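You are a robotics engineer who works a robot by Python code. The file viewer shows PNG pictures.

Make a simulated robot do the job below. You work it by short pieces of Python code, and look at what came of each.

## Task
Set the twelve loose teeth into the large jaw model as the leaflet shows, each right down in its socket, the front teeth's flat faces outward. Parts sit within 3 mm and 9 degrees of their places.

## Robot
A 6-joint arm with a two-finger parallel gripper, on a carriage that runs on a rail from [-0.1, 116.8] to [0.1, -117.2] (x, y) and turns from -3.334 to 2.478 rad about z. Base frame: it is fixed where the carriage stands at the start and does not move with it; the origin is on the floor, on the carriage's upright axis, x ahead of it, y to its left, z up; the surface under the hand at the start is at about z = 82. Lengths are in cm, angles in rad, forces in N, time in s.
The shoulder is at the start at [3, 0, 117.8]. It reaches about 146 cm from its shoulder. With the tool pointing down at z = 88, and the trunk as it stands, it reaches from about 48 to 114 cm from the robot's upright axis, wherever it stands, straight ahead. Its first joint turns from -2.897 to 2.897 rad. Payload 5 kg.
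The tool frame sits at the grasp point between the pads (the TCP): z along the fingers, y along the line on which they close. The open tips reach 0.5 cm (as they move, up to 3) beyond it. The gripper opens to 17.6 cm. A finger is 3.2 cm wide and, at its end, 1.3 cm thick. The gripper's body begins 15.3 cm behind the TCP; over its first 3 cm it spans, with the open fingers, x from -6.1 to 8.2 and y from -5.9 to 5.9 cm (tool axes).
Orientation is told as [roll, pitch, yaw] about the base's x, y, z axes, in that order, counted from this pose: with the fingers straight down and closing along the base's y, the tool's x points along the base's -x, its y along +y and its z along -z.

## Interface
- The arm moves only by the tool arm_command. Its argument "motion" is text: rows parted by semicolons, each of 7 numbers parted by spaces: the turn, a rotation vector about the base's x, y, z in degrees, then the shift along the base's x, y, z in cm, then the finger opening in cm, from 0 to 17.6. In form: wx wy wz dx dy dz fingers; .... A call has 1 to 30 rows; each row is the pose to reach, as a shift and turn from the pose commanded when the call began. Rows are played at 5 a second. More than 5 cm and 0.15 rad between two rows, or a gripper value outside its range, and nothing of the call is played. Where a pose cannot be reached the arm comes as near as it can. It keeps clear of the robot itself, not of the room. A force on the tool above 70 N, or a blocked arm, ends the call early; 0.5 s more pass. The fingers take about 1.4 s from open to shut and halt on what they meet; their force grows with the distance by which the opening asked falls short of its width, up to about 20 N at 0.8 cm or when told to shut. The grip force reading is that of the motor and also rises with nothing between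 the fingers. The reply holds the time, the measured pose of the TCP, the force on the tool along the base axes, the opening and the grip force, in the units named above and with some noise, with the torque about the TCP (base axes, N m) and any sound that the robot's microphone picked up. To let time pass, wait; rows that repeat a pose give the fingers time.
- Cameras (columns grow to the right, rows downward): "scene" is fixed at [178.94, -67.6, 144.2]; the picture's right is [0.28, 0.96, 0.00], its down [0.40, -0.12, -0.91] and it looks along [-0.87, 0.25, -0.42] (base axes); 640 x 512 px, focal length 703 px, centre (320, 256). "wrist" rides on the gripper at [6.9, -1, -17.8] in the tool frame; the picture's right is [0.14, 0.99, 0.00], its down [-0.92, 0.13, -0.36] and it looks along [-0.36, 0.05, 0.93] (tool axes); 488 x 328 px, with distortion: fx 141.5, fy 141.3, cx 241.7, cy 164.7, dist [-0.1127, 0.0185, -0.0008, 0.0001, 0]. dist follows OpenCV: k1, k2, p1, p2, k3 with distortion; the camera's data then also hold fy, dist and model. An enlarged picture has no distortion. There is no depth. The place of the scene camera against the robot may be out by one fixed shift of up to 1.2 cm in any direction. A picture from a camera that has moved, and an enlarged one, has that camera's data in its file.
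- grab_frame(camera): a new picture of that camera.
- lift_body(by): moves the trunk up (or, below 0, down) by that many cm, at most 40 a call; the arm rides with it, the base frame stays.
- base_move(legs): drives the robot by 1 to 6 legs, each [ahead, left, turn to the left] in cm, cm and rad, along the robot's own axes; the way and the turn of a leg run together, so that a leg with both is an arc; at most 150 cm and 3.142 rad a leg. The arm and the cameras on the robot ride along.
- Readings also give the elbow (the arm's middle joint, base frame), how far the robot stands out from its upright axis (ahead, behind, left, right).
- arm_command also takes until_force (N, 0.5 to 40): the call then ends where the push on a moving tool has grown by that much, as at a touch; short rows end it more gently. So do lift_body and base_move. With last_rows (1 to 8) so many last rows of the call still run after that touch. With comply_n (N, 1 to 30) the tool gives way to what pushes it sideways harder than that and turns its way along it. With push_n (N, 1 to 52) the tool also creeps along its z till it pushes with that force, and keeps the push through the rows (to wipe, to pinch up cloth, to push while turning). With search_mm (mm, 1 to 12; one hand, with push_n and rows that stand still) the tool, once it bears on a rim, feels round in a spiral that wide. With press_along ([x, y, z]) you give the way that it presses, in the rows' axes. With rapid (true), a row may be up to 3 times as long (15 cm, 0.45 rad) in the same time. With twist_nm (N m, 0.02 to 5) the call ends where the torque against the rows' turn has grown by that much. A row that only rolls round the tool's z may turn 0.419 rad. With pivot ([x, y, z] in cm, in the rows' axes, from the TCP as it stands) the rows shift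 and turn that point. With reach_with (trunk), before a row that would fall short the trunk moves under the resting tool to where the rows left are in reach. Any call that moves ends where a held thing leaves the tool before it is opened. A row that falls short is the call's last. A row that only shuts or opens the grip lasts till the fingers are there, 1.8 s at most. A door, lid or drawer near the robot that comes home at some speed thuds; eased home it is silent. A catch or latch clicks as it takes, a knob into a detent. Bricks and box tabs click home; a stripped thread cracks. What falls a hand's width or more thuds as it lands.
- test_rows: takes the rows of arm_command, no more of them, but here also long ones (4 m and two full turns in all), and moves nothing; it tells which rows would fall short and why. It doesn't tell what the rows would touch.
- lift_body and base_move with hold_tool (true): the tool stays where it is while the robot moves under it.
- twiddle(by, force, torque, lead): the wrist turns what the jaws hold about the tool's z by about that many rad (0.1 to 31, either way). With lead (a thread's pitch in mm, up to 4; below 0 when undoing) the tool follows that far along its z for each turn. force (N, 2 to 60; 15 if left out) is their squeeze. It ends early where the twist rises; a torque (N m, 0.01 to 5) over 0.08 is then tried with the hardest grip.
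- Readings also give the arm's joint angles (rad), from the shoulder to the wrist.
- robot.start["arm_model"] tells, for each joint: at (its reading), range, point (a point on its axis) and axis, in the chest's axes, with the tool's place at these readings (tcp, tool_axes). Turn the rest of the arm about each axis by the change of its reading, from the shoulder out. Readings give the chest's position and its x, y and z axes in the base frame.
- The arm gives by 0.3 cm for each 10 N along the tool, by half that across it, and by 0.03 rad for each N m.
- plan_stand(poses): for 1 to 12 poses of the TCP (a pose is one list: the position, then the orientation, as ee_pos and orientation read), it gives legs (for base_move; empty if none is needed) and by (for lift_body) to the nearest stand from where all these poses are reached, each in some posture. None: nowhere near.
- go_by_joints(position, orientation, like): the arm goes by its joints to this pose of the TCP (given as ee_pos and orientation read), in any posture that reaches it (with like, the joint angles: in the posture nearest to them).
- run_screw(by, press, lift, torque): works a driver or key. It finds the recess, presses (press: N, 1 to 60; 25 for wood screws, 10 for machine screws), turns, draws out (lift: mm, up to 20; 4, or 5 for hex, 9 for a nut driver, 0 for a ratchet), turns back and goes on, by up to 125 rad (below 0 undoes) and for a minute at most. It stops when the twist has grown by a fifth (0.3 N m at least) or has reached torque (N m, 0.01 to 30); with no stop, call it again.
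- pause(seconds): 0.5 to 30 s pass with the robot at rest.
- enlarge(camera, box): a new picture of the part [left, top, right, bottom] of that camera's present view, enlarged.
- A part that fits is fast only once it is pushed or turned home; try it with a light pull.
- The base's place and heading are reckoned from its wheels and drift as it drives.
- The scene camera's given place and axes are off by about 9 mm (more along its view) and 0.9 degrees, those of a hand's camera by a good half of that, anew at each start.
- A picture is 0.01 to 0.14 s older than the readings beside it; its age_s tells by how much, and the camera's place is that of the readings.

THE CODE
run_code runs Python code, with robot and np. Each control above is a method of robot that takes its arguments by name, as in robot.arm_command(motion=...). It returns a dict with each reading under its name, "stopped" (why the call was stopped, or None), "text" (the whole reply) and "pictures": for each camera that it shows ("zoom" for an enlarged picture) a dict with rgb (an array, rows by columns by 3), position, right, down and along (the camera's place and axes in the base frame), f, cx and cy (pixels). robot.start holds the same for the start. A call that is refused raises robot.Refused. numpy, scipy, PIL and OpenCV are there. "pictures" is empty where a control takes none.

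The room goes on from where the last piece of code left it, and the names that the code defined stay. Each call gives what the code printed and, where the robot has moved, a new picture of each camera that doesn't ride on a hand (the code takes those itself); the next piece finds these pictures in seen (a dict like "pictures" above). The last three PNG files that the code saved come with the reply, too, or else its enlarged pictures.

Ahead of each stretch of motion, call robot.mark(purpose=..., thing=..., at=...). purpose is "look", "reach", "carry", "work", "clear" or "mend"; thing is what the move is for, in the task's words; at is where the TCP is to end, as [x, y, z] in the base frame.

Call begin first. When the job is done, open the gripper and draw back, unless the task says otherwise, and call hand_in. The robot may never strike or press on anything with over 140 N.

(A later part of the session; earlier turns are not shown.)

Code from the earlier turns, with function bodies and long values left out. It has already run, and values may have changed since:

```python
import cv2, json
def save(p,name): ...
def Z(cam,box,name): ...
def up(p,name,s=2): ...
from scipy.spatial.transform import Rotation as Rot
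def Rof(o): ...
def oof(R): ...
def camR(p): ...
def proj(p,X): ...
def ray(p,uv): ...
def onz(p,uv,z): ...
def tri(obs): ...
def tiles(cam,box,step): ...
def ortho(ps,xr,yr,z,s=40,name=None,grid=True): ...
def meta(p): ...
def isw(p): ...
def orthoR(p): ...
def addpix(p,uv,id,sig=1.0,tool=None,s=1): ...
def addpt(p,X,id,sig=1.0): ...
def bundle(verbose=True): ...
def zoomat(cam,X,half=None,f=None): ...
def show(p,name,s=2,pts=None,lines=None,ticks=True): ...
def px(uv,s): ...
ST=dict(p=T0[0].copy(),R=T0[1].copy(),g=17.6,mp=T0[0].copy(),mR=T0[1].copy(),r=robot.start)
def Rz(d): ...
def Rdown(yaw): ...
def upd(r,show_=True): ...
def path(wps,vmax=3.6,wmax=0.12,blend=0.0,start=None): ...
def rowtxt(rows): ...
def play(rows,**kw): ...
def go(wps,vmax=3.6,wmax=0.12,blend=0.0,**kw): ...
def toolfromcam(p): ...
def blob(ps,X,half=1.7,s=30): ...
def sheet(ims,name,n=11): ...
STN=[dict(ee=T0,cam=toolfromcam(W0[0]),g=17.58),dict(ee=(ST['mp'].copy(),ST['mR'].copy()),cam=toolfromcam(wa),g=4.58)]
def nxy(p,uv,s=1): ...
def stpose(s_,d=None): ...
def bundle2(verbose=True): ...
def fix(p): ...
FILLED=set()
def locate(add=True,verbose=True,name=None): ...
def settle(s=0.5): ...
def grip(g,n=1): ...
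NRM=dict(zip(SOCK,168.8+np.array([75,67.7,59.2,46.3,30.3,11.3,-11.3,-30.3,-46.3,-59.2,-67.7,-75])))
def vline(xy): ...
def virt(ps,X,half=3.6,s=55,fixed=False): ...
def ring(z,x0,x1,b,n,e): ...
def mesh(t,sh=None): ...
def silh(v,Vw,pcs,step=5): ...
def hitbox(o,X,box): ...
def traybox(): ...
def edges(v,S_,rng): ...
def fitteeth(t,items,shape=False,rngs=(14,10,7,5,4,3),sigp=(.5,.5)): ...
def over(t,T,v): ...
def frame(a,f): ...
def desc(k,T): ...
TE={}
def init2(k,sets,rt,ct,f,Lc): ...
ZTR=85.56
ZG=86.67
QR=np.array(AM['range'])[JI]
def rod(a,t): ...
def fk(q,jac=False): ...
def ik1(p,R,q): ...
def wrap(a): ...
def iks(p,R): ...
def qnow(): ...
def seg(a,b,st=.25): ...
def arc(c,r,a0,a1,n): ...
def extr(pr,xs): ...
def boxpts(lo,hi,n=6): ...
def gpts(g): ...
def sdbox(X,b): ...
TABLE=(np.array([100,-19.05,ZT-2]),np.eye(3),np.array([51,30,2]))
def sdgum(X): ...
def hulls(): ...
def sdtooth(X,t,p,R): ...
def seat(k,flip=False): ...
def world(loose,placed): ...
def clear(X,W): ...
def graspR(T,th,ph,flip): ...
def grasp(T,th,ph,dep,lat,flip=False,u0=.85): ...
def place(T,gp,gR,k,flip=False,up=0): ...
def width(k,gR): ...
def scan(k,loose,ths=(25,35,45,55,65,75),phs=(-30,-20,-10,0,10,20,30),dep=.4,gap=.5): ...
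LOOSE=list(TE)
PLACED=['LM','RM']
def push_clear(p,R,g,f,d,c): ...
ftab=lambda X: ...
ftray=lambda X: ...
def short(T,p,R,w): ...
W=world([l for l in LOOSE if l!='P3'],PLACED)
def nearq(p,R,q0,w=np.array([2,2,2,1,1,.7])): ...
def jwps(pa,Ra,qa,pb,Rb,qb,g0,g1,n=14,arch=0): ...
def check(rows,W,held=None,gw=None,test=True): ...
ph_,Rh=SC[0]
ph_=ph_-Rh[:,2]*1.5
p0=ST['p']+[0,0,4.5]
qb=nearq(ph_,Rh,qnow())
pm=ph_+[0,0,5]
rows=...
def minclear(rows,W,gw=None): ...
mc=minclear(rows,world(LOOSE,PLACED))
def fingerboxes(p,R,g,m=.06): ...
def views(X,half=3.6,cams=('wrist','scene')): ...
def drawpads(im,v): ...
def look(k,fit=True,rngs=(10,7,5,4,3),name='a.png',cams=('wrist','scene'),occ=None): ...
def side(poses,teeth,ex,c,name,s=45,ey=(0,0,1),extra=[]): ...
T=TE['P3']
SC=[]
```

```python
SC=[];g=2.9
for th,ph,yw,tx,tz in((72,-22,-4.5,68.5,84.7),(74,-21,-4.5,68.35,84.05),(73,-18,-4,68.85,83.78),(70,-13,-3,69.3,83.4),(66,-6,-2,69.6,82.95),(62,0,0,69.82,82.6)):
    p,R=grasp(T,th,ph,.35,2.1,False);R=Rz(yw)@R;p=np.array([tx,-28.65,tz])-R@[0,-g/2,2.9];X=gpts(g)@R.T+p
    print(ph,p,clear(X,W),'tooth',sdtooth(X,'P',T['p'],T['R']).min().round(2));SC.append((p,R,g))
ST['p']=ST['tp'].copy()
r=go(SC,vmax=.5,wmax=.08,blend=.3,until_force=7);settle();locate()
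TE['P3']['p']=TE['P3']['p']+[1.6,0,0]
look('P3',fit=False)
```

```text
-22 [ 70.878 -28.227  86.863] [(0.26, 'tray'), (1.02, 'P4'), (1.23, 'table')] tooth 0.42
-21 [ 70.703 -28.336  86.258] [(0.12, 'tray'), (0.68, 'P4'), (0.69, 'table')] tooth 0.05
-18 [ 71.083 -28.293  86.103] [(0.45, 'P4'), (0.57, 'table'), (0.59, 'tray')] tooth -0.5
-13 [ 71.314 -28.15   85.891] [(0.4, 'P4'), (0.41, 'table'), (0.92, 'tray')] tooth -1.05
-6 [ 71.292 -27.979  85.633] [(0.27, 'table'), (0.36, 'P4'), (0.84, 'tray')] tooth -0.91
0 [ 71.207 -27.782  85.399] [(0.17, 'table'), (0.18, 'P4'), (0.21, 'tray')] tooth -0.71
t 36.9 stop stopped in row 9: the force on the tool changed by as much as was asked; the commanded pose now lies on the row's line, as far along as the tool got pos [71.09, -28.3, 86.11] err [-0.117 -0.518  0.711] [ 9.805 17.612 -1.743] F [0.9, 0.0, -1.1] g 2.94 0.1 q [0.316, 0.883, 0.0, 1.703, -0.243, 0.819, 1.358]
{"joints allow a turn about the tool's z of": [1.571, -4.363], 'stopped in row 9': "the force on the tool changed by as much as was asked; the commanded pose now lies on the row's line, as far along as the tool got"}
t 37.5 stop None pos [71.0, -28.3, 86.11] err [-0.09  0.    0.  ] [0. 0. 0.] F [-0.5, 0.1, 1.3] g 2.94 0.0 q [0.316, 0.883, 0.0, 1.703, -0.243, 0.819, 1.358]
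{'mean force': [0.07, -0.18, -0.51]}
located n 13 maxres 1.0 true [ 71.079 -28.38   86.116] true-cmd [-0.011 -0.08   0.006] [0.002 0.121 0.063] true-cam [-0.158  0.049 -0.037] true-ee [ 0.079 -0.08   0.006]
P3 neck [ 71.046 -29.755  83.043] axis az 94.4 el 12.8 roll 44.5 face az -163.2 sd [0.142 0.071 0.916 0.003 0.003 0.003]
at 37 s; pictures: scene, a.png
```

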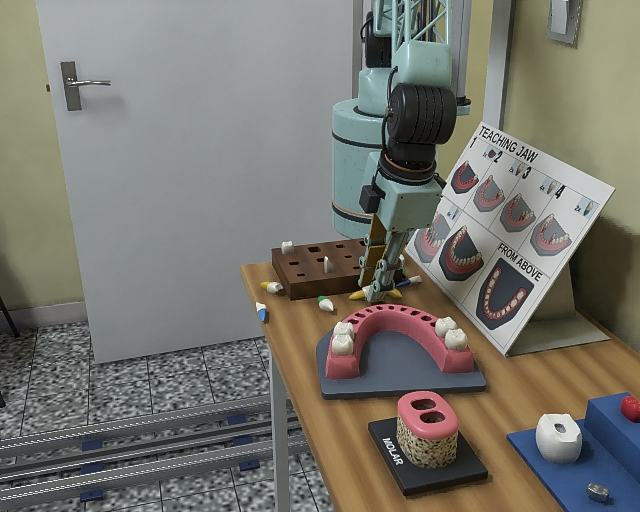

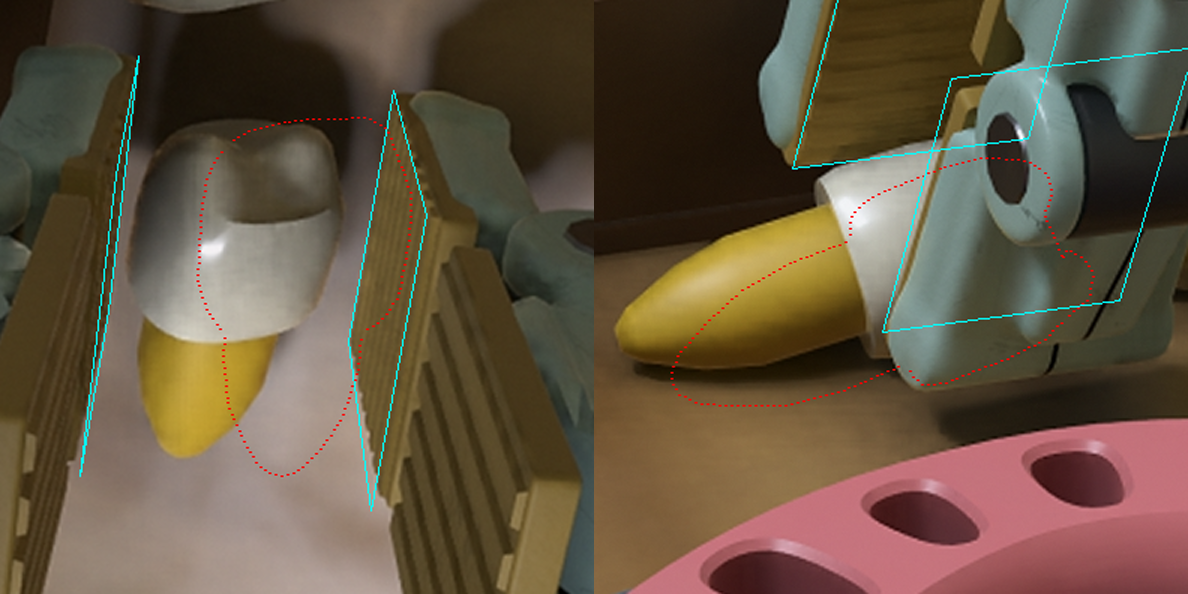

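```python
def score(t,T):
    V,pcs=mesh(t);Vw=V@T['R'].T+T['p'];tot=0
    for v in T['views']:
        S_=silh(v,Vw,pcs);E,ok=edges(v,S_,4);a,b,w=S_[:,0].astype(int),S_[:,1].astype(int),S_[:,2:3];X=Vw[a]*(1-w)+Vw[b]*w;vis=np.ones(len(X),bool)
        for bx in T.get('occ',[])+v.get('occ',[]): vis&=~hitbox(v['position'],X,bx)
        good=ok&(np.linalg.norm(E-S_[:,3:5],axis=1)<=1.01);tot+=(good&vis).sum()-.5*(~good&vis).sum()
    return tot
def multi(k,inits,rngs=(14,10,7,5,4,3)):
    T=TE[k];out=[]
    for p,R in inits:
        U=dict(T,p=np.array(p,float),R=R)
        try: r=fitteeth(k[0],[U],rngs=rngs)
        except Exception as e: continue
        out.append((score(k[0],U),r,U))
    out.sort(key=lambda a:-a[0]);print('scores',[float(o[0]) for o in out[:6]],out[0][1]);T.update(out[0][2]);desc(k,T)
def disp(k,name='a.png'):
    T=TE[k];ims=[cv2.resize(drawpads(over(k[0],T,v),v),None,fx=1.5,fy=1.5,interpolation=cv2.INTER_CUBIC) for v in T['views']];sheet(ims,name,len(ims))
T=TE['P3'];multi('P3',[([x,-29.75,83.03],Rz(y)@T['R']@Rz(ro)) for x in(69.8,70.1) for y in(-12,-5) for ro in(0,20)]);disp('P3')
```

```text
scores [208.0, 208.0, 206.0, 205.0, 205.0, 204.0] (np.float64(0.03838029821998913), 205)
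P3 neck [ 70.092 -30.03   82.975] axis az 86.0 el 12.8 roll 42.7 face az -172.5 sd [0.165 0.087 1.182 0.003 0.003 0.004]
at 37 s; pictures: a.png
```

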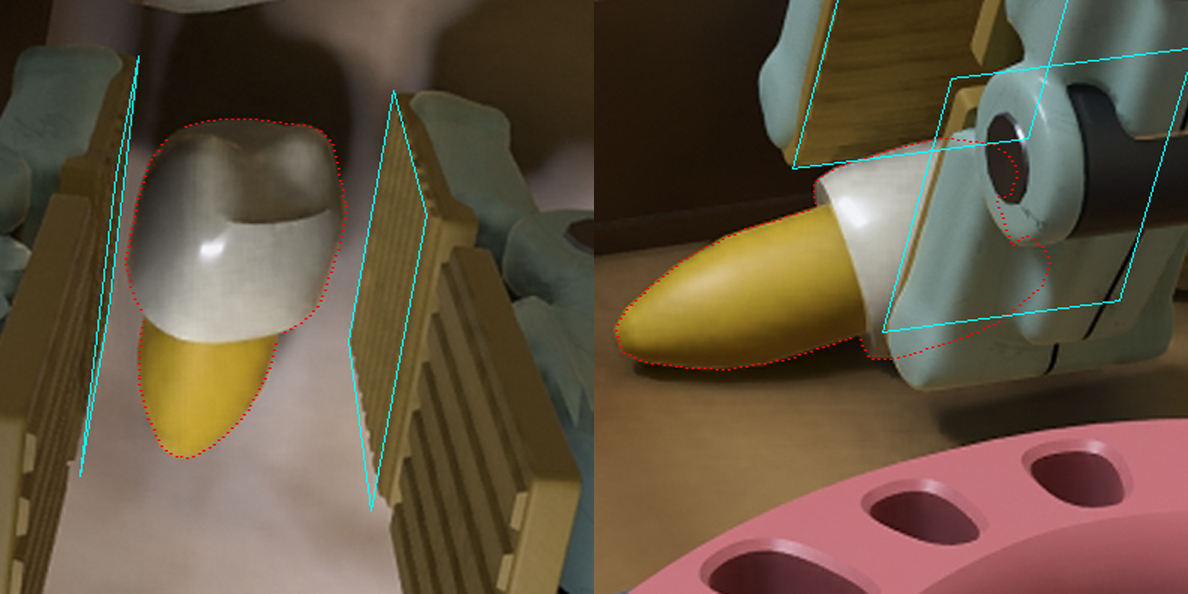

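```python
def lean(R): return round(np.degrees(np.arctan2(-R[1,2],-R[0,2]))%360)
def grasp2(T,th,ph,sh,g,c=.15,flip=False):
    """lowest finger point c above the table, pads end so that the tooth is released sh above its seat"""
    p,R=grasp(T,th,ph,.35,2,flip);a=T['R'][:,2]
    for i in range(4):
        p=p+a*(short(T,p,R,g)-sh);m=graspR(T,th,ph,flip)[1];p=push_clear(p,R,g,ftab,m,c)
    return p,R
def cover(T,p,R):
    us=np.arange(-1,3.3,.05);L=(T['p']+us[:,None]*T['R'][:,2]-p)@R;ins=(np.abs(L[:,0])<1.6)&(L[:,2]<2.88)
    return (us[ins].min().round(2),us[ins].max().round(2)) if ins.any() else None
T=TE['P3'];W=world([l for l in LOOSE if l!='P3'],PLACED)
for th,sh in((35,.6),(45,.6),(52,.5),(62,.4),(70,.3)):
    gp,gR=grasp2(T,th,0,sh,2.9);print(th,'pick',clear(gpts(2.9)@gR.T+gp,W),cover(T,gp,gR))
    for k,fl in(('LP1',0),('RP1',0),('RP2',0)):
        p,R=place(T,gp,gR,k,fl,sh);print('   ',k,fl,'lean',lean(R),clear(gpts(2.9)@R.T+p,W),iks(p,R))
```

```text
35 pick [(-0.69, 'tray'), (-0.29, 'leaf'), (0.15, 'table')] (np.float64(0.65), np.float64(3.1))
    LP1 0 lean 275 [(0.12, 'gum'), (0.14, 'LM'), (2.07, 'FM')] [array([0.604, 1.138, 1.05 , 0.463, 1.396, 0.688]), array([ 0.604,  1.138,  1.05 , -2.678, -1.396, -2.453])]
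    RP1 0 lean 157 [(0.12, 'gum'), (1.56, 'RM'), (3.7, 'FM')] []
    RP2 0 lean 148 [(-0.27, 'RM'), (0.12, 'gum'), (2.01, 'FM')] [array([ 0.199,  0.796,  1.993, -2.416,  0.303, -0.41 ]), array([ 0.199,  0.796,  1.993,  0.726, -0.303,  2.731])]
45 pick [(-0.44, 'tray'), (0.15, 'table'), (0.32, 'P4')] (np.float64(0.65), np.float64(3.1))
    LP1 0 lean 275 [(0.12, 'gum'), (0.13, 'LM'), (2.01, 'FM')] [array([0.637, 1.232, 0.908, 0.555, 1.587, 0.679]), array([ 0.637,  1.232,  0.908, -2.586, -1.587, -2.463])]
    RP1 0 lean 157 [(0.12, 'gum'), (1.72, 'RM'), (3.75, 'FM')] []
    RP2 0 lean 148 [(-0.05, 'RM'), (0.12, 'gum'), (1.54, 'leaf')] [array([ 0.175,  0.828,  2.089, -2.649,  0.581, -0.149])]
52 pick [(-0.28, 'tray'), (0.15, 'table'), (0.21, 'P4')] (np.float64(0.55), np.float64(3.25))
    LP1 0 lean 275 [(-0.19, 'LM'), (0.12, 'gum'), (1.84, 'FM')] [array([0.656, 1.306, 0.8  , 0.623, 1.719, 0.691]), array([ 0.656,  1.306,  0.8  , -2.518, -1.719, -2.451])]
    RP1 0 lean 157 [(0.12, 'gum'), (1.8, 'RM'), (2.52, 'leaf')] []
    RP2 0 lean 148 [(-0.02, 'leaf'), (0.01, 'RM'), (0.12, 'gum')] [array([ 0.16 ,  0.868,  2.139, -2.701,  0.784, -0.073])]
62 pick [(-0.2, 'tray'), (0.1, 'P4'), (0.15, 'table')] (np.float64(0.0), np.float64(3.25))
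    LP1 0 lean 275 [(-0.69, 'LM'), (0.12, 'gum'), (1.52, 'FM')] [array([0.677, 1.424, 0.624, 0.737, 1.907, 0.742]), array([ 0.677,  1.424,  0.624, -2.405, -1.907, -2.4  ])]
    RP1 0 lean 157 [(-0.22, 'leaf'), (0.14, 'gum'), (1.78, 'RM')] []
    RP2 0 lean 148 [(-0.23, 'leaf'), (-0.06, 'RM'), (0.13, 'gum')] [array([ 0.14 ,  0.945,  2.184, -2.727,  1.071, -0.006])]
70 pick [(-0.26, 'tray'), (0.0, 'P4'), (0.15, 'table')] (np.float64(0.05), np.float64(3.25))
    LP1 0 lean 275 [(-1.09, 'LM'), (0.12, 'gum'), (1.35, 'FM')] []
    RP1 0 lean 157 [(-0.23, 'leaf'), (0.12, 'gum'), (1.62, 'RM')] []
    RP2 0 lean 148 [(-0.31, 'RM'), (-0.29, 'leaf'), (0.12, 'gum')] [array([ 0.128,  1.021,  2.195, -2.728,  1.289,  0.032])]
at 37 s; pictures: none, as the robot has not moved
```

```python
SC=[];g=2.95
for th,ph,sh,c,cw in((66,-11,.6,.35,.5),(56,-4,.65,.2,.4),(45,2,.7,.15,.2)):
    p,R=grasp2(T,th,ph,sh,g,c);p=push_clear(p,R,g,ftray,[1,0,0],cw);X=gpts(g)@R.T+p
    print(ph,p,clear(X,W),'tooth',sdtooth(X,'P',T['p'],T['R']).min().round(2),'tip',p+R@[0,-g/2,2.9]);SC.append((p,R,g))
ST['p']=ST['tp'].copy();print(ST['p']+ST['R']@[0,-g/2,2.9])
rows=path(SC,vmax=.6,wmax=.09,blend=.3);print(minclear(rows,W))
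if minclear(rows,W)[0]>0.08:
    r=play(rows,until_force=8);settle();locate()
    T['p']=T['p']+[.5,0,0];T['views']=views(T['p']);multi('P3',[(T['p']+[x,0,0],Rz(y)@T['R']) for x in(-.2,.2) for y in(-4,4)]);disp('P3')
```

```text
-11 [ 70.867 -28.455  85.863] [(0.35, 'table'), (0.5, 'tray'), (0.63, 'P4')] tooth 0.09 tip [ 68.874 -28.954  83.34 ]
-4 [ 71.027 -28.107  85.634] [(0.2, 'table'), (0.4, 'tray'), (0.45, 'P4')] tooth -0.37 tip [ 69.316 -29.063  83.037]
2 [ 71.326 -27.872  85.537] [(0.15, 'table'), (0.2, 'tray'), (0.32, 'P4')] tooth -0.84 tip [ 69.82  -29.305  83.034]
[ 68.849 -28.749  83.775]
(0.15, 'table')
t 39.8 stop None pos [71.41, -27.85, 85.54] err [0.084 0.022 0.003] [0.007 0.254 0.007] F [0.2, -0.5, -0.6] g 2.94 0.1 q [0.145, 0.846, 0.0, 1.998, -1.227, 0.597, 2.655]
{"joints allow a turn about the tool's z of": [0.349, -5.585]}
t 40.4 stop None pos [71.42, -27.86, 85.54] err [0.094 0.012 0.003] [0.007 0.254 0.007] F [0.4, 0.5, 0.2] g 2.94 0.0 q [0.145, 0.846, 0.0, 1.998, -1.227, 0.597, 2.653]
{'mean force': [-0.01, 0.07, -0.03]}
located n 16 maxres 1.3 true [ 71.382 -27.779  85.512] true-cmd [ 0.056  0.092 -0.025] [ 0.084  0.293 -0.003] true-cam [-0.084  0.121 -0.015] true-ee [-0.038  0.081 -0.028]
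scores [154.0, 152.5, 72.5, -15.5] (np.float64(0.43238414638894535), 173)
P3 neck [ 70.964 -30.156  82.975] axis az 82.7 el 12.9 roll 48.8 face az -173.0 sd [0.219 0.109 1.053 0.004 0.004 0.004]
at 40 s; pictures: scene, a.png
```

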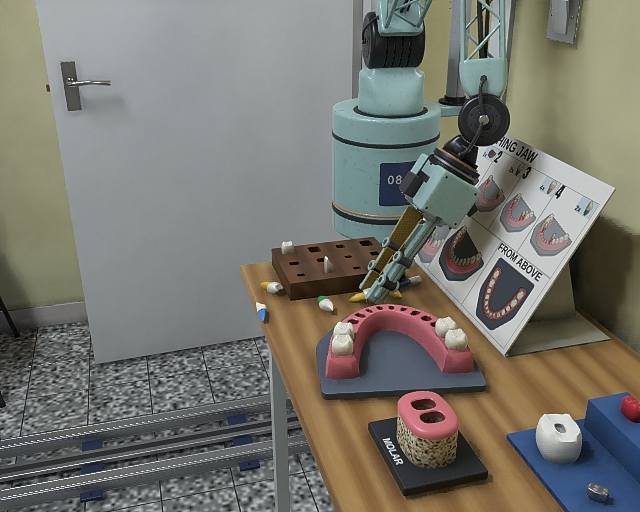

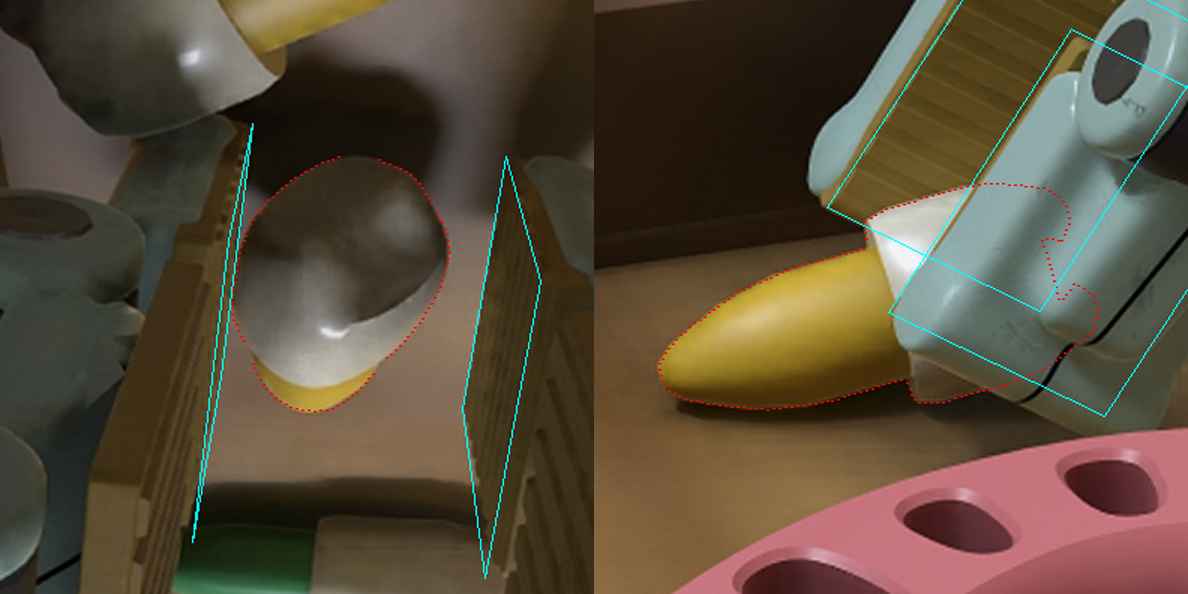

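```python
print(cover(T,ST['tp'],ST['tR']),short(T,ST['tp'],ST['tR'],2.4))
grip(0);locate();look('P3')
HOLD={}
def sethold(k):
    T=TE[k];HOLD.update(k=k,p=(T['p']-ST['tp'])@ST['tR'],R=ST['tR'].T@T['R']);print('in hand: neck',HOLD['p'],'axis',HOLD['R'][:,2],'face',HOLD['R'][:,0],'cover',cover(T,ST['tp'],ST['tR']),'short %.2f'%short(T,ST['tp'],ST['tR'],ST['r']['grip_width']))
def fromhold():
    T=TE[HOLD['k']];T['p']=ST['tp']+ST['tR']@HOLD['p'];T['R']=ST['tR']@HOLD['R']
def toolfor(p,R): Rt=R@HOLD['R'].T;return np.array(p)-Rt@HOLD['p'],Rt
def heldpts(): return mesh(HOLD['k'][0])[0][::3]@HOLD['R'].T+HOLD['p']
sethold('P3')
sp,sR=seat('LP1')
for up_ in(.5,.7,.9):
    p,R=toolfor(sp+[0,0,up_],sR);print(up_,lean(R),clear(gpts(2.85)@R.T+p,W),iks(p,R))
```

```text
(np.float64(0.8), np.float64(3.2)) 0.5562223619972972
t 41.1 stop None pos [71.42, -27.85, 85.54] err [0.094 0.022 0.003] [0.007 0.254 0.007] F [-0.2, -0.3, 0.5] g 2.41 19.1 q [0.145, 0.846, 0.0, 1.998, -1.227, 0.597, 2.653]
{'mean force': [0.12, -0.15, -0.05], "joints allow a turn about the tool's z of": [0.349, -5.585]}
located n 18 maxres 1.3 true [ 71.379 -27.774  85.519] true-cmd [ 0.053  0.098 -0.018] [0.094 0.287 0.012] true-cam [-0.08   0.117 -0.008] true-ee [-0.041  0.076 -0.021]
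(np.float64(0.38046012204060276), 167)
P3 neck [ 71.207 -30.177  82.975] axis az 82.6 el 12.8 roll 48.5 face az -173.3 sd [0.203 0.111 1.005 0.004 0.005 0.004]
in hand: neck [-0.688 -0.059  3.436] axis [ 0.708  0.057 -0.704] face [-0.51  -0.649 -0.565] cover (np.float64(0.8), np.float64(3.2)) short 0.56
0.5 265 [(0.22, 'gum'), (0.34, 'LM'), (2.03, 'FM')] [array([0.665, 1.17 , 1.066, 0.641, 1.443, 0.644]), array([ 0.665,  1.17 ,  1.066, -2.501, -1.443, -2.497])]
0.7 265 [(0.37, 'gum'), (0.39, 'LM'), (2.01, 'FM')] [array([0.665, 1.168, 1.066, 0.641, 1.445, 0.645]), array([ 0.665,  1.168,  1.066, -2.501, -1.445, -2.496])]
0.9 265 [(0.39, 'LM'), (0.55, 'gum'), (2.01, 'FM')] [array([0.665, 1.166, 1.066, 0.64 , 1.446, 0.646]), array([ 0.665,  1.166,  1.066, -2.501, -1.446, -2.495])]
at 41 s; pictures: scene, a.png
```

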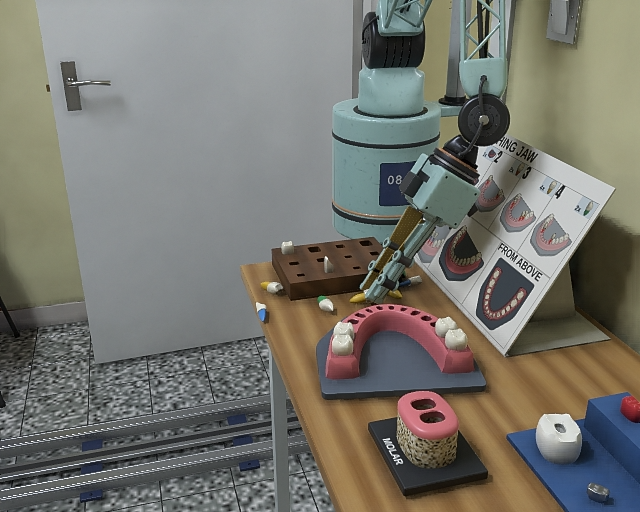

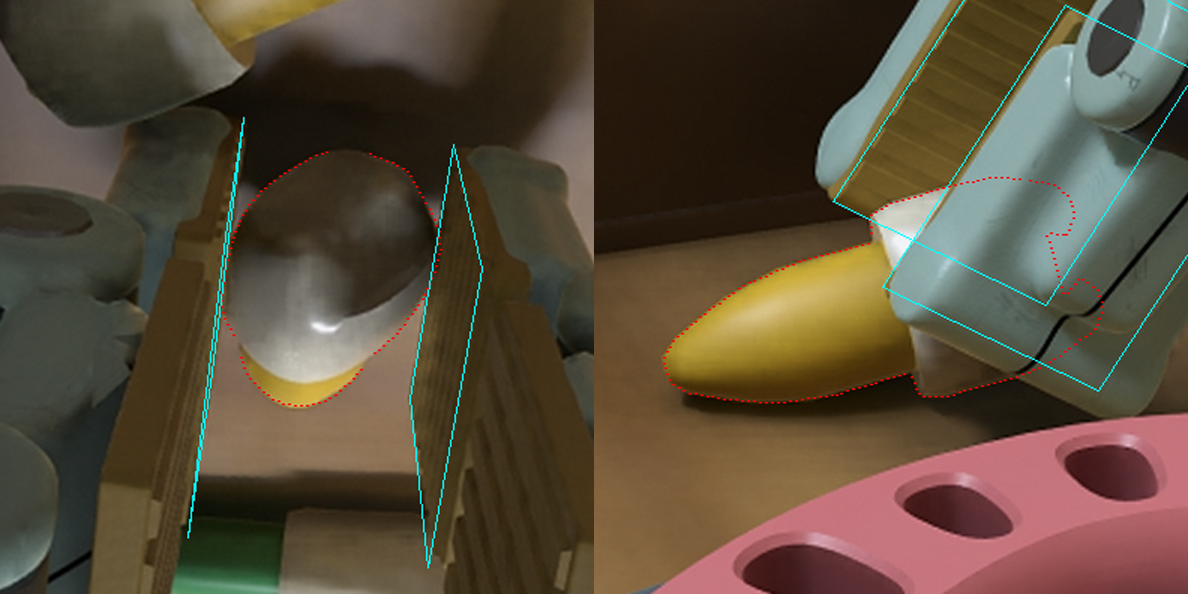

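```python
def transit(pb,Rb,g1,out,pre,qb=None,arch=0,blend=.3,g0=None,wmax=.14):
    g0=ST['g'] if g0 is None else g0
    pa=ST['p']+np.array(out,float);qa=ik1(pa,ST['R'],qnow());pm=pb+np.array(pre,float);qb=nearq(pm,Rb,qa if qb is None else qb)
    return path([(pa,ST['R'],g0)]+jwps(pa,ST['R'],qa,pm,Rb,qb,g0,g1,arch=arch)+[(pb,Rb,g1)],blend=blend,wmax=wmax,start=(ST['p'],ST['R'],g0))
LOOSE.remove('P3');W=world(LOOSE,PLACED)
p,R=toolfor(sp+[0,0,3.7],sR)
rows=transit(p,R,0,[.5,0,6.5],[0,0,1.5],arch=2)
check(rows,W,heldpts(),2.4)
```

```text
18 rows; clearance [('h-gum', (0.82, 17)), ('P4', (0.93, 0)), ('tray', (1.03, 0)), ('table', (1.24, 0)), ('LM', (1.94, 17)), ('h-LM', (2.01, 16))] max dq 0.23 limit margin 0.36 end q [0.665 1.137 1.069 0.639 1.467 0.662]
every row is in reach
at 41 s; pictures: scene
```

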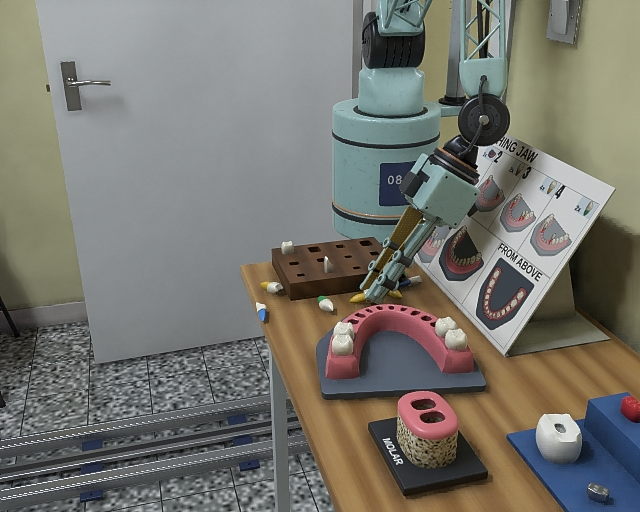

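```python
robot.mark(purpose='carry',thing='premolar',at=list(toolfor(sp+[0,0,.4],sR)[0]))
play(rows);settle();locate();fromhold();look('P3');sethold('P3');print(T['p']-sp)
```

```text
t 45.2 stop None pos [84.51, -38.93, 93.2] err [-0.166 -0.005 -0.079] [-0.147  0.368  0.349] F [0.0, 0.3, -0.2] g 2.41 19.5 q [0.663, 1.138, 0.0, 1.066, 0.632, 1.471, 0.665]
{"joints allow a turn about the tool's z of": [2.269, -3.665]}
t 45.7 stop None pos [84.55, -38.89, 93.19] err [-0.126  0.035 -0.089] [-0.204  0.367  0.292] F [-0.5, -0.2, -0.4] g 2.41 19.5 q [0.661, 1.138, 0.0, 1.066, 0.63, 1.47, 0.667]
{'mean force': [-0.02, 0.18, -0.12]}
located n 15 maxres 0.9 true [ 84.624 -38.946  93.182] true-cmd [-0.052 -0.021 -0.097] [-0.271  0.364  0.328] true-cam [-0.134 -0.087 -0.12 ] true-ee [ 0.074 -0.056 -0.008]
(np.float64(0.4369085486445118), 124)
P3 neck [ 84.755 -37.04   90.238] axis az 59.3 el 89.3 roll 81.6 face az -129.1 sd [0.209 0.201 1.016 0.005 0.006 0.011]
in hand: neck [-0.726 -0.055  3.433] axis [ 0.712  0.057 -0.7  ] face [-0.528 -0.614 -0.587] cover (np.float64(0.8), np.float64(3.25)) short 0.54
[-0.077 -0.063  3.568]
at 46 s; pictures: scene, a.png
```

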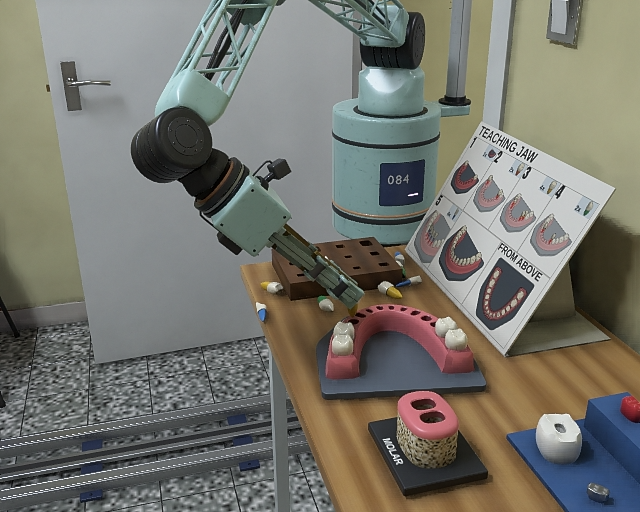

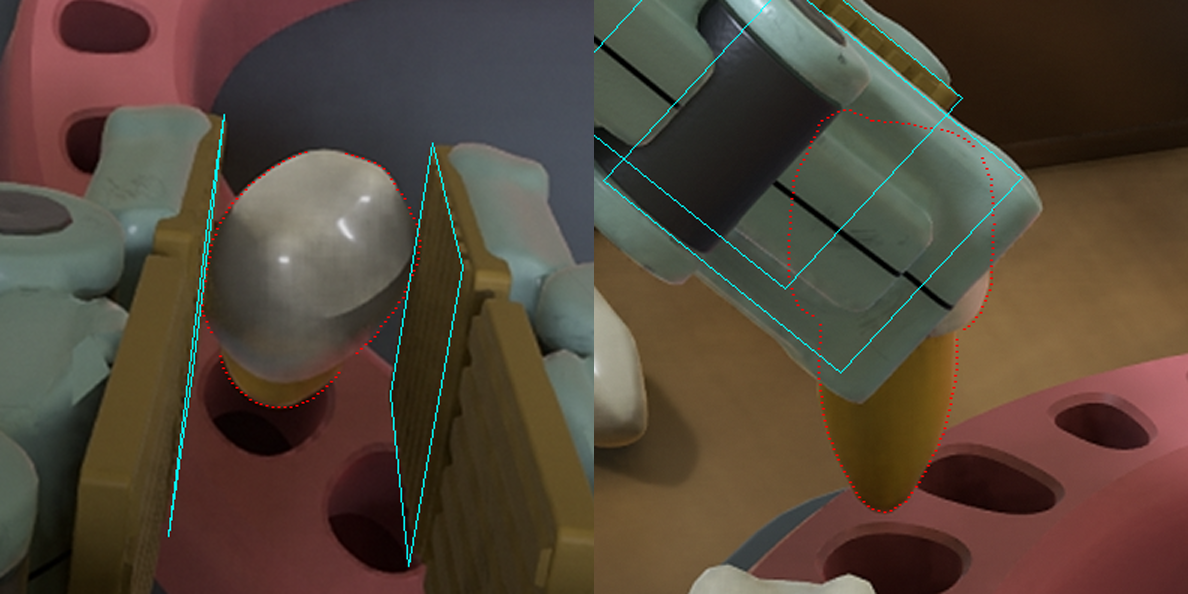

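```python
def insert(k,up_,flip=False,dy=0,f=7,mid=2.4):
    sp,sR=seat(k,flip);sR=Rz(dy)@sR;ST['p'],ST['R']=ST['tp'].copy(),ST['tR'].copy()
    e=toolfor(sp+[0,0,up_],sR);robot.mark(purpose='work',thing=dict(P='premolar',C='canine',I='incisor')[k[1]],at=list(e[0]))
    r=go([toolfor(sp+[0,0,mid],sR)+(0,),e+(0,)],vmax=.5,until_force=f);locate();fromhold();print('neck - seat',TE[HOLD['k']]['p']-sp);return r
GUMBOX=(np.array([89,-32,ZG-2.55]),np.eye(3),np.array([9,11,2.5]))
insert('LP1',.33,dy=1.3);look('P3',occ=[GUMBOX],rngs=(5,4,3));print(T['p']-sp)
```

```text
t 47.9 stop None pos [84.67, -38.82, 90.04] err [0.041 0.091 0.118] [-0.093 -0.328 -0.056] F [1.1, 1.6, -1.1] g 2.41 19.1 q [0.668, 1.162, 0.0, 1.091, 0.658, 1.424, 0.641]
{"joints allow a turn about the tool's z of": [2.269, -3.665]}
located n 16 maxres 0.7 true [ 84.602 -38.901  89.929] true-cmd [-0.027  0.01   0.007] [-0.062 -0.33   0.03 ] true-cam [-0.026 -0.091 -0.009] true-ee [-0.068 -0.081 -0.111]
neck - seat [-0.011  0.007  0.336]
(np.float64(0.15328296279284967), 57)
P3 neck [ 84.866 -36.935  86.918] axis az 154.5 el 88.5 roll -15.9 face az -131.4 sd [0.734 0.964 1.342 0.015 0.038 0.09 ]
[0.033 0.042 0.248]
at 48 s; pictures: scene, a.png
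```

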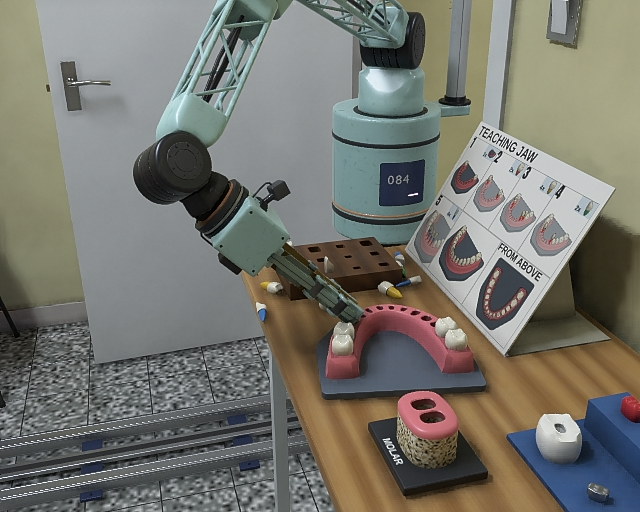

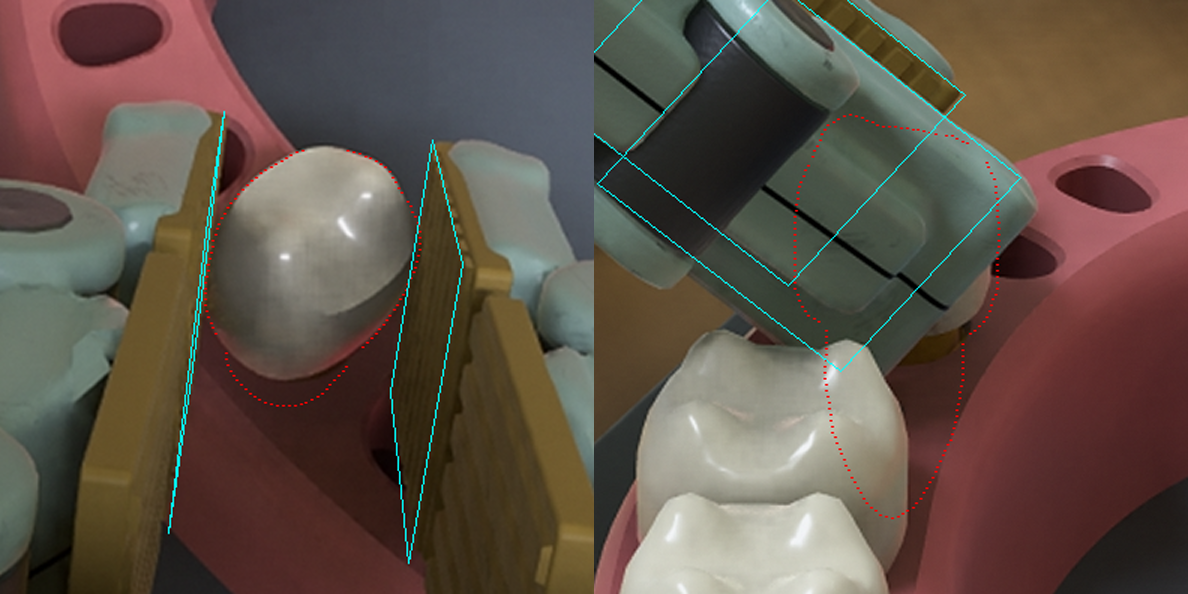

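```python
robot.mark(purpose='clear',thing='premolar',at=list(ST['p']+[0,-1,3.5]))
grip(2.9);PLACED.append('LP1');FILLED.add('LP1');DONE={'LP1':'P3'}
W=world(LOOSE,PLACED);sp,sR=seat('LP2')
for off in(0,.1,.2,.3,.4):
    R=Rdown(NRM['LP2']-270);p=sp+[0,0,2.92+.6]+R[:,0]*off;print(off,clear(gpts(2.42)@R.T+p,W),clear(gpts(2.9)@R.T+p,W))
tg=TE['P1']['p']+[-.2,0,2.92+.6]
rows=transit(tg+[0,0,2.8],Rdown(0),3.4,[0,-1,3.5],[0,0,1.5],arch=1)
check(rows,W)
a=zoomat('wrist',seat('LP1')[0],3);show(a,'a.png',1.3)
a=zoomat('scene',seat('LP1')[0],3);show(a,'b.png',1)
```

```text
t 48.4 stop None pos [84.63, -39.11, 89.94] err [ 0.001 -0.199  0.018] [-0.093 -0.328 -0.056] F [0.6, 0.3, -0.9] g 2.95 0.1 q [0.67, 1.162, 0.0, 1.089, 0.658, 1.424, 0.641]
{'mean force': [0.5, 0.16, -0.21], "joints allow a turn about the tool's z of": [2.269, -3.665]}
0 [(-0.1, 'LM'), (0.06, 'LP1'), (0.58, 'gum')] [(0.11, 'LM'), (0.24, 'LP1'), (0.6, 'gum')]
0.1 [(-0.04, 'LM'), (-0.01, 'LP1'), (0.58, 'gum')] [(0.16, 'LM'), (0.19, 'LP1'), (0.6, 'gum')]
0.2 [(-0.06, 'LP1'), (0.05, 'LM'), (0.58, 'gum')] [(0.17, 'LP1'), (0.21, 'LM'), (0.6, 'gum')]
0.3 [(-0.09, 'LP1'), (0.14, 'LM'), (0.58, 'gum')] [(0.14, 'LP1'), (0.27, 'LM'), (0.6, 'gum')]
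0.4 [(-0.12, 'LP1'), (0.23, 'LM'), (0.58, 'gum')] [(0.11, 'LP1'), (0.33, 'LM'), (0.6, 'gum')]
17 rows; clearance [('LM', (0.37, 0)), ('LP1', (0.39, 0)), ('gum', (1.1, 0)), ('P1', (1.39, 16)), ('FM', (2.12, 0)), ('tray', (3.3, 16))] max dq 0.11 limit margin 0.46 end q [ 0.673  0.647  2.106 -0.     0.389 -0.672]
every row is in reach
at 48 s; pictures: scene, a.png, b.png
```

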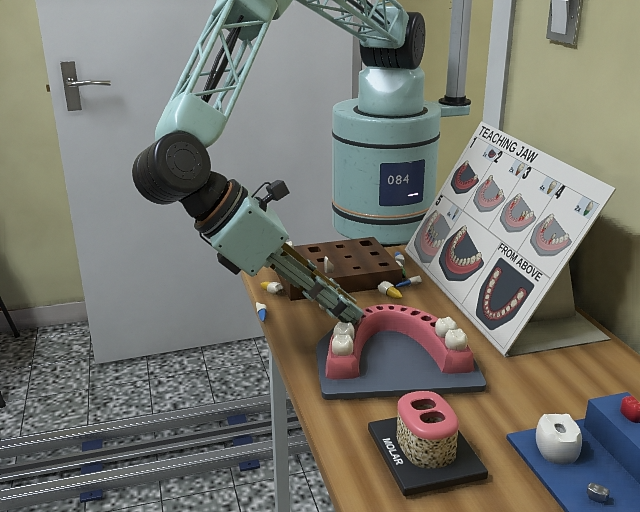

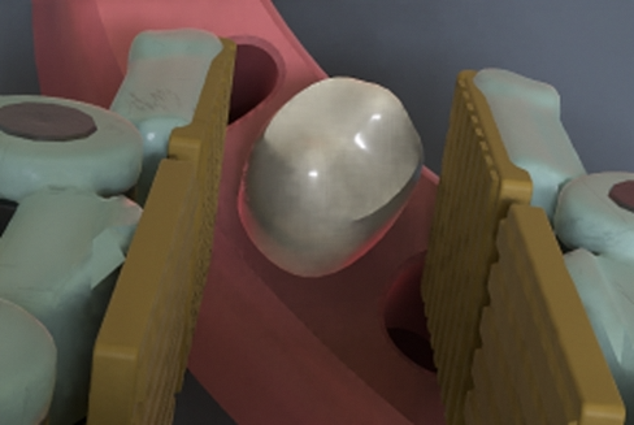

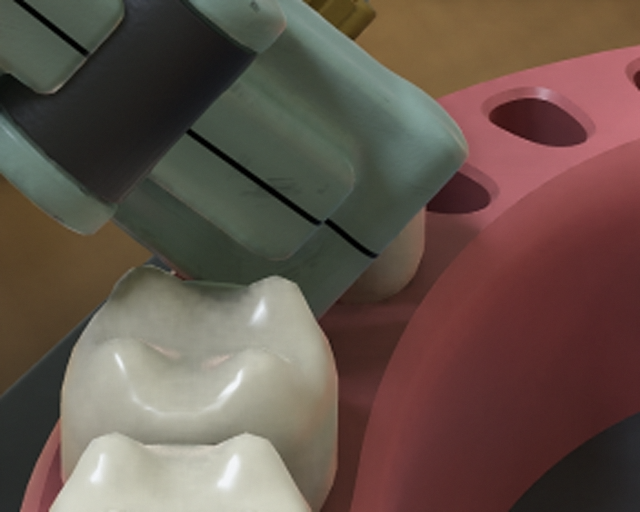

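```python
def upgrasp(T,tilt,off,u,yaw180=False):
    """upright tooth: tool leans by tilt toward the tooth's +y; the tip edge crosses the axis at height u; off shifts the pad along its edge"""
    a=T['R'][:,2];m=T['R'][:,1];t=np.radians(tilt);z=-a*np.cos(t)-m*np.sin(t);e=m*np.cos(t)-a*np.sin(t);x=-e if yaw180 else e
    R=np.stack([x,np.cross(z,x),z],1);return T['p']+a*u+e*off-z*2.9,R
T=TE['P1'];T['p'][2]=ZTR;T['R']=Rz(90)
for tilt in(-35,-25,-15,0,15,25,35):
    row=[]
    for off in(-1,-.7,-.4,0,.4,.7,1):
        gp,gR=upgrasp(T,tilt,off,.55);p,R=place(T,gp,gR,'LP2',True);row.append('%5.2f %-4s'%clear(gpts(2.42)@R.T+p,W)[0])
    print(tilt,row,gR[:,0],lean(R))
```

```text
-35 ['-0.85 gum ', '-0.75 gum ', '-0.63 gum ', '-0.47 LM  ', '-0.32 LM  ', '-0.12 LM  ', ' 0.04 LP1 '] [-0.819  0.     0.574] 326
-25 ['-0.58 gum ', '-0.56 LM  ', '-0.49 LM  ', '-0.37 LM  ', '-0.13 LM  ', '-0.11 LP1 ', '-0.10 LP1 '] [-0.906  0.     0.423] 326
-15 ['-0.56 LM  ', '-0.51 LM  ', '-0.45 LM  ', '-0.23 LM  ', '-0.10 LP1 ', '-0.17 LP1 ', '-0.17 LP1 '] [-0.966  0.     0.259] 326
0 ['-0.52 LM  ', '-0.45 LM  ', '-0.31 LM  ', '-0.10 LM  ', '-0.12 LP1 ', '-0.17 LP1 ', '-0.17 LP1 '] [-1.  0.  0.] 180
15 ['-0.50 LM  ', '-0.44 LM  ', '-0.28 LM  ', '-0.07 LM  ', '-0.17 LP1 ', '-0.17 LP1 ', '-0.17 LP1 '] [-0.966  0.    -0.259] 146
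25 ['-0.28 LM  ', '-0.27 LM  ', '-0.20 LM  ', '-0.15 gum ', '-0.32 gum ', '-0.45 gum ', '-0.55 gum '] [-0.906  0.    -0.423] 146
35 ['-0.02 LM  ', '-0.02 LP1 ', '-0.17 gum ', '-0.40 gum ', '-0.50 gum ', '-0.57 gum ', '-0.65 gum '] [-0.819  0.    -0.574] 146
at 48 s; pictures: none, as the robot has not moved
```

```python
tg=TE['P1']['p']+[-.17,0,2.9+.8]
rows=transit(tg+[0,0,2.6],Rdown(0),3.4,[0,-1,3.5],[0,0,1.5],arch=1)
robot.mark(purpose='reach',thing='premolar in the tray',at=list(tg))
play(rows);settle();locate();look('P1')
def seated(k,flip=False,name='b.png',cams=('wrist','scene'),t=None):
    n=DONE[k];T=TE[n];sp,sR=seat(k,flip);T['p'],T['R']=sp.copy(),sR.copy();T['views']=views(sp+[0,0,1],2.6,cams);T['occ']=[GUMBOX]
    for j in PLACED:
        if j!=k: p,R=seat(j);h=dict(M=[1.4,1.55,1.1],P=[1.1,1,1.15],C=[.9,.85,1.4],I=[.75,.7,1.3])[j[1]];T['occ'].append((p+[0,0,h[2]],R,np.array(h)))
    r=fitteeth(n[0],[T],rngs=(10,7,5,4,3));print(k,'offset',T['p']-sp,'turn',np.degrees(Rot.from_matrix(T['R']@sR.T).as_rotvec()),'sd',T['sd'],r)
    ims=[cv2.resize(over(n[0],T,v),None,fx=1.5,fy=1.5,interpolation=cv2.INTER_CUBIC) for v in T['views']]
    if name: sheet(ims,name,2)
    return ims
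_=seated('LP1')
```

```text
t 52.3 stop None pos [53.71, -40.28, 91.92] err [0.1   0.015 0.06 ] [ 0.286  0.    -0.   ] F [1.0, 0.0, 0.0] g 3.22 0.0 q [0.675, 0.646, 0.0, 2.103, 0.012, 0.394, -0.686]
{"joints allow a turn about the tool's z of": [3.665, -2.269]}
t 52.8 stop None pos [53.71, -40.29, 91.91] err [0.1   0.005 0.05 ] [ 0.172  0.057 -0.115] F [-0.3, 0.6, 0.7] g 3.22 0.1 q [0.674, 0.646, 0.0, 2.103, 0.009, 0.396, -0.681]
{'mean force': [-0.28, 0.16, -0.36]}
located n 12 maxres 0.3 true [ 53.611 -40.377  91.915] true-cmd [ 0.001 -0.082  0.055] [ 0.251 -0.028 -0.044] true-cam [-0.011 -0.081  0.01 ] true-ee [-0.099 -0.087  0.005]
(np.float64(0.07014325613939734), 139)
P1 neck [ 53.788 -40.307  85.439] axis az 51.1 el 89.6 roll -50.7 face az 90.4 sd [0.37  0.27  0.82  0.008 0.005 0.004]
LP1 offset [-0.011  0.022 -0.081] turn [-0.03  -0.168  2.374] sd [0.574 0.444 0.974 0.012 0.006 0.004] (np.float64(0.05328462417424674), 126)
at 53 s; pictures: scene, a.png, b.png
```

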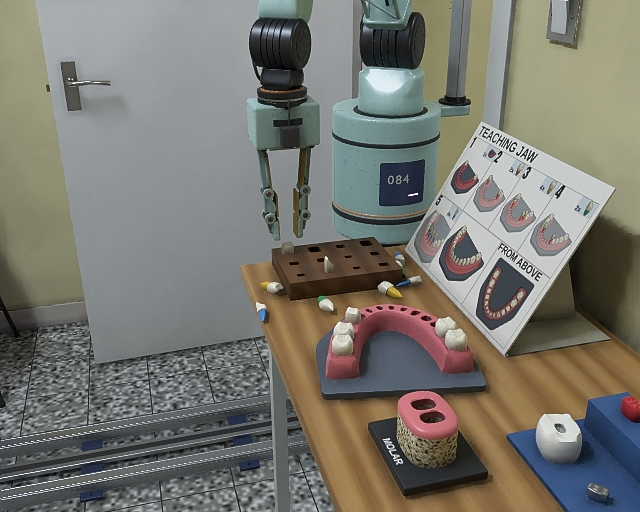

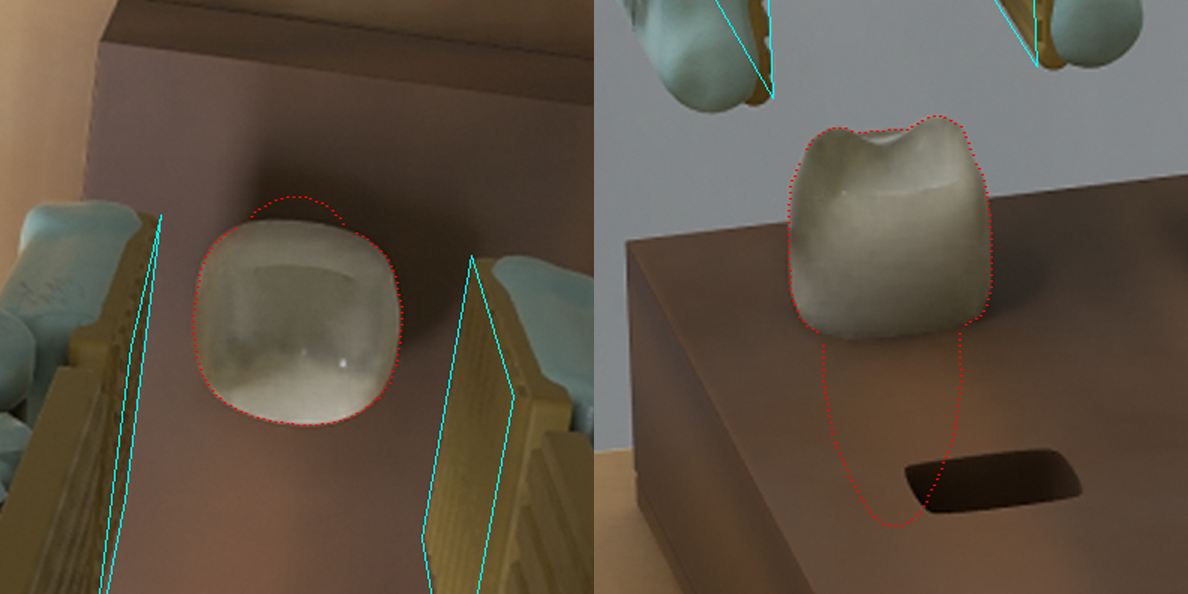

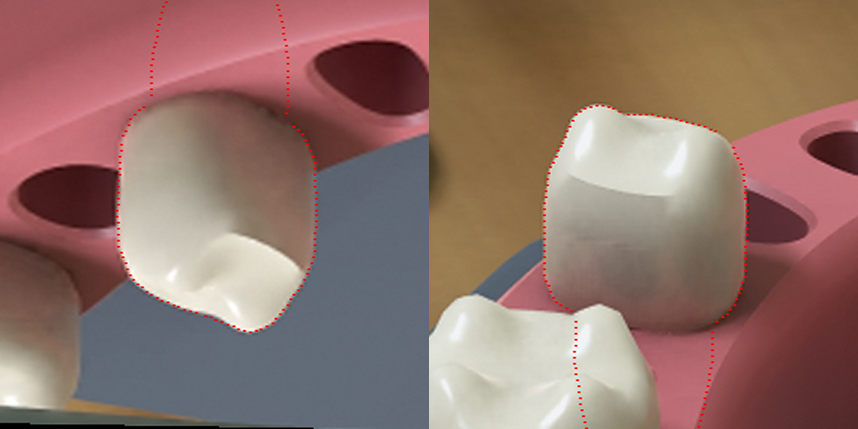

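```python
ZG=86.6;ZTR=85.49;ZT=81.87;GUMBOX=(np.array([89,-32,ZG-2.53]),np.eye(3),np.array([9,11,2.5]));TABLE=(np.array([100,-19.05,ZT-2]),np.eye(3),np.array([51,30,2]))
for k in('P2','P4','I2','I3','I4','C1','C2','I1'): TE[k]['p'][2]-=0.055
def sync(): ST['p'],ST['R']=ST['tp'].copy(),ST['tR'].copy()
sync();T=TE['P1'];tg=T['p']+[-.17,0,2.9+.8]
go([(tg,Rdown(0.3),3.3)],vmax=1.5,until_force=8);grip(0);locate();look('P1');sethold('P1')
LOOSE.remove('P1');W=world(LOOSE,PLACED);sp,sR=seat('LP2',True);p,R=toolfor(sp+[0,0,3.7],sR)
rows=transit(p,R,0,[0,0,7],[0,0,2.5]);check(rows,W,heldpts(),2.4)
```

```text
t 54.4 stop None pos [53.7, -40.29, 89.14] err [0.082 0.017 0.001] [0.228 0.116 0.101] F [0.4, -0.4, -0.2] g 3.22 0.0 q [0.672, 0.686, 0.0, 2.108, 0.01, 0.351, -0.689]
{"joints allow a turn about the tool's z of": [3.665, -2.269]}
t 55.2 stop None pos [53.72, -40.26, 89.13] err [ 0.102  0.047 -0.009] [-0.059  0.171  0.216] F [-0.2, 0.0, -0.6] g 2.39 19.6 q [0.67, 0.686, 0.0, 2.11, -0.003, 0.347, -0.674]
{'mean force': [-0.22, -0.26, -0.13], "joints allow a turn about the tool's z of": [3.665, -2.269]}
located n 10 maxres 0.3 true [ 53.666 -40.234  89.141] true-cmd [0.048 0.074 0.002] [-0.02   0.126  0.176] true-cam [-0.065 -0.18  -0.053] true-ee [-0.054  0.026  0.011]
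(np.float64(0.0843754645005953), 97)
P1 neck [ 53.777 -40.222  85.45 ] axis az -4.0 el 89.4 roll 3.4 face az 89.4 sd [0.402 0.339 0.934 0.009 0.007 0.005]
in hand: neck [-0.119  0.012  3.691] axis [-0.008 -0.001 -1.   ] face [-0.019  1.    -0.001] cover (np.float64(0.85), np.float64(3.25)) short -0.58
14 rows; clearance [('h-LP1', (0.65, 13)), ('h-LM', (0.69, 13)), ('h-gum', (0.82, 13)), ('tray', (1.88, 0)), ('LP1', (2.0, 13)), ('LM', (2.01, 13))] max dq 0.09 limit margin 0.46 end q [ 0.43   0.894  1.399 -0.003  0.841  0.138]
every row is in reach
at 55 s; pictures: scene, a.png
```

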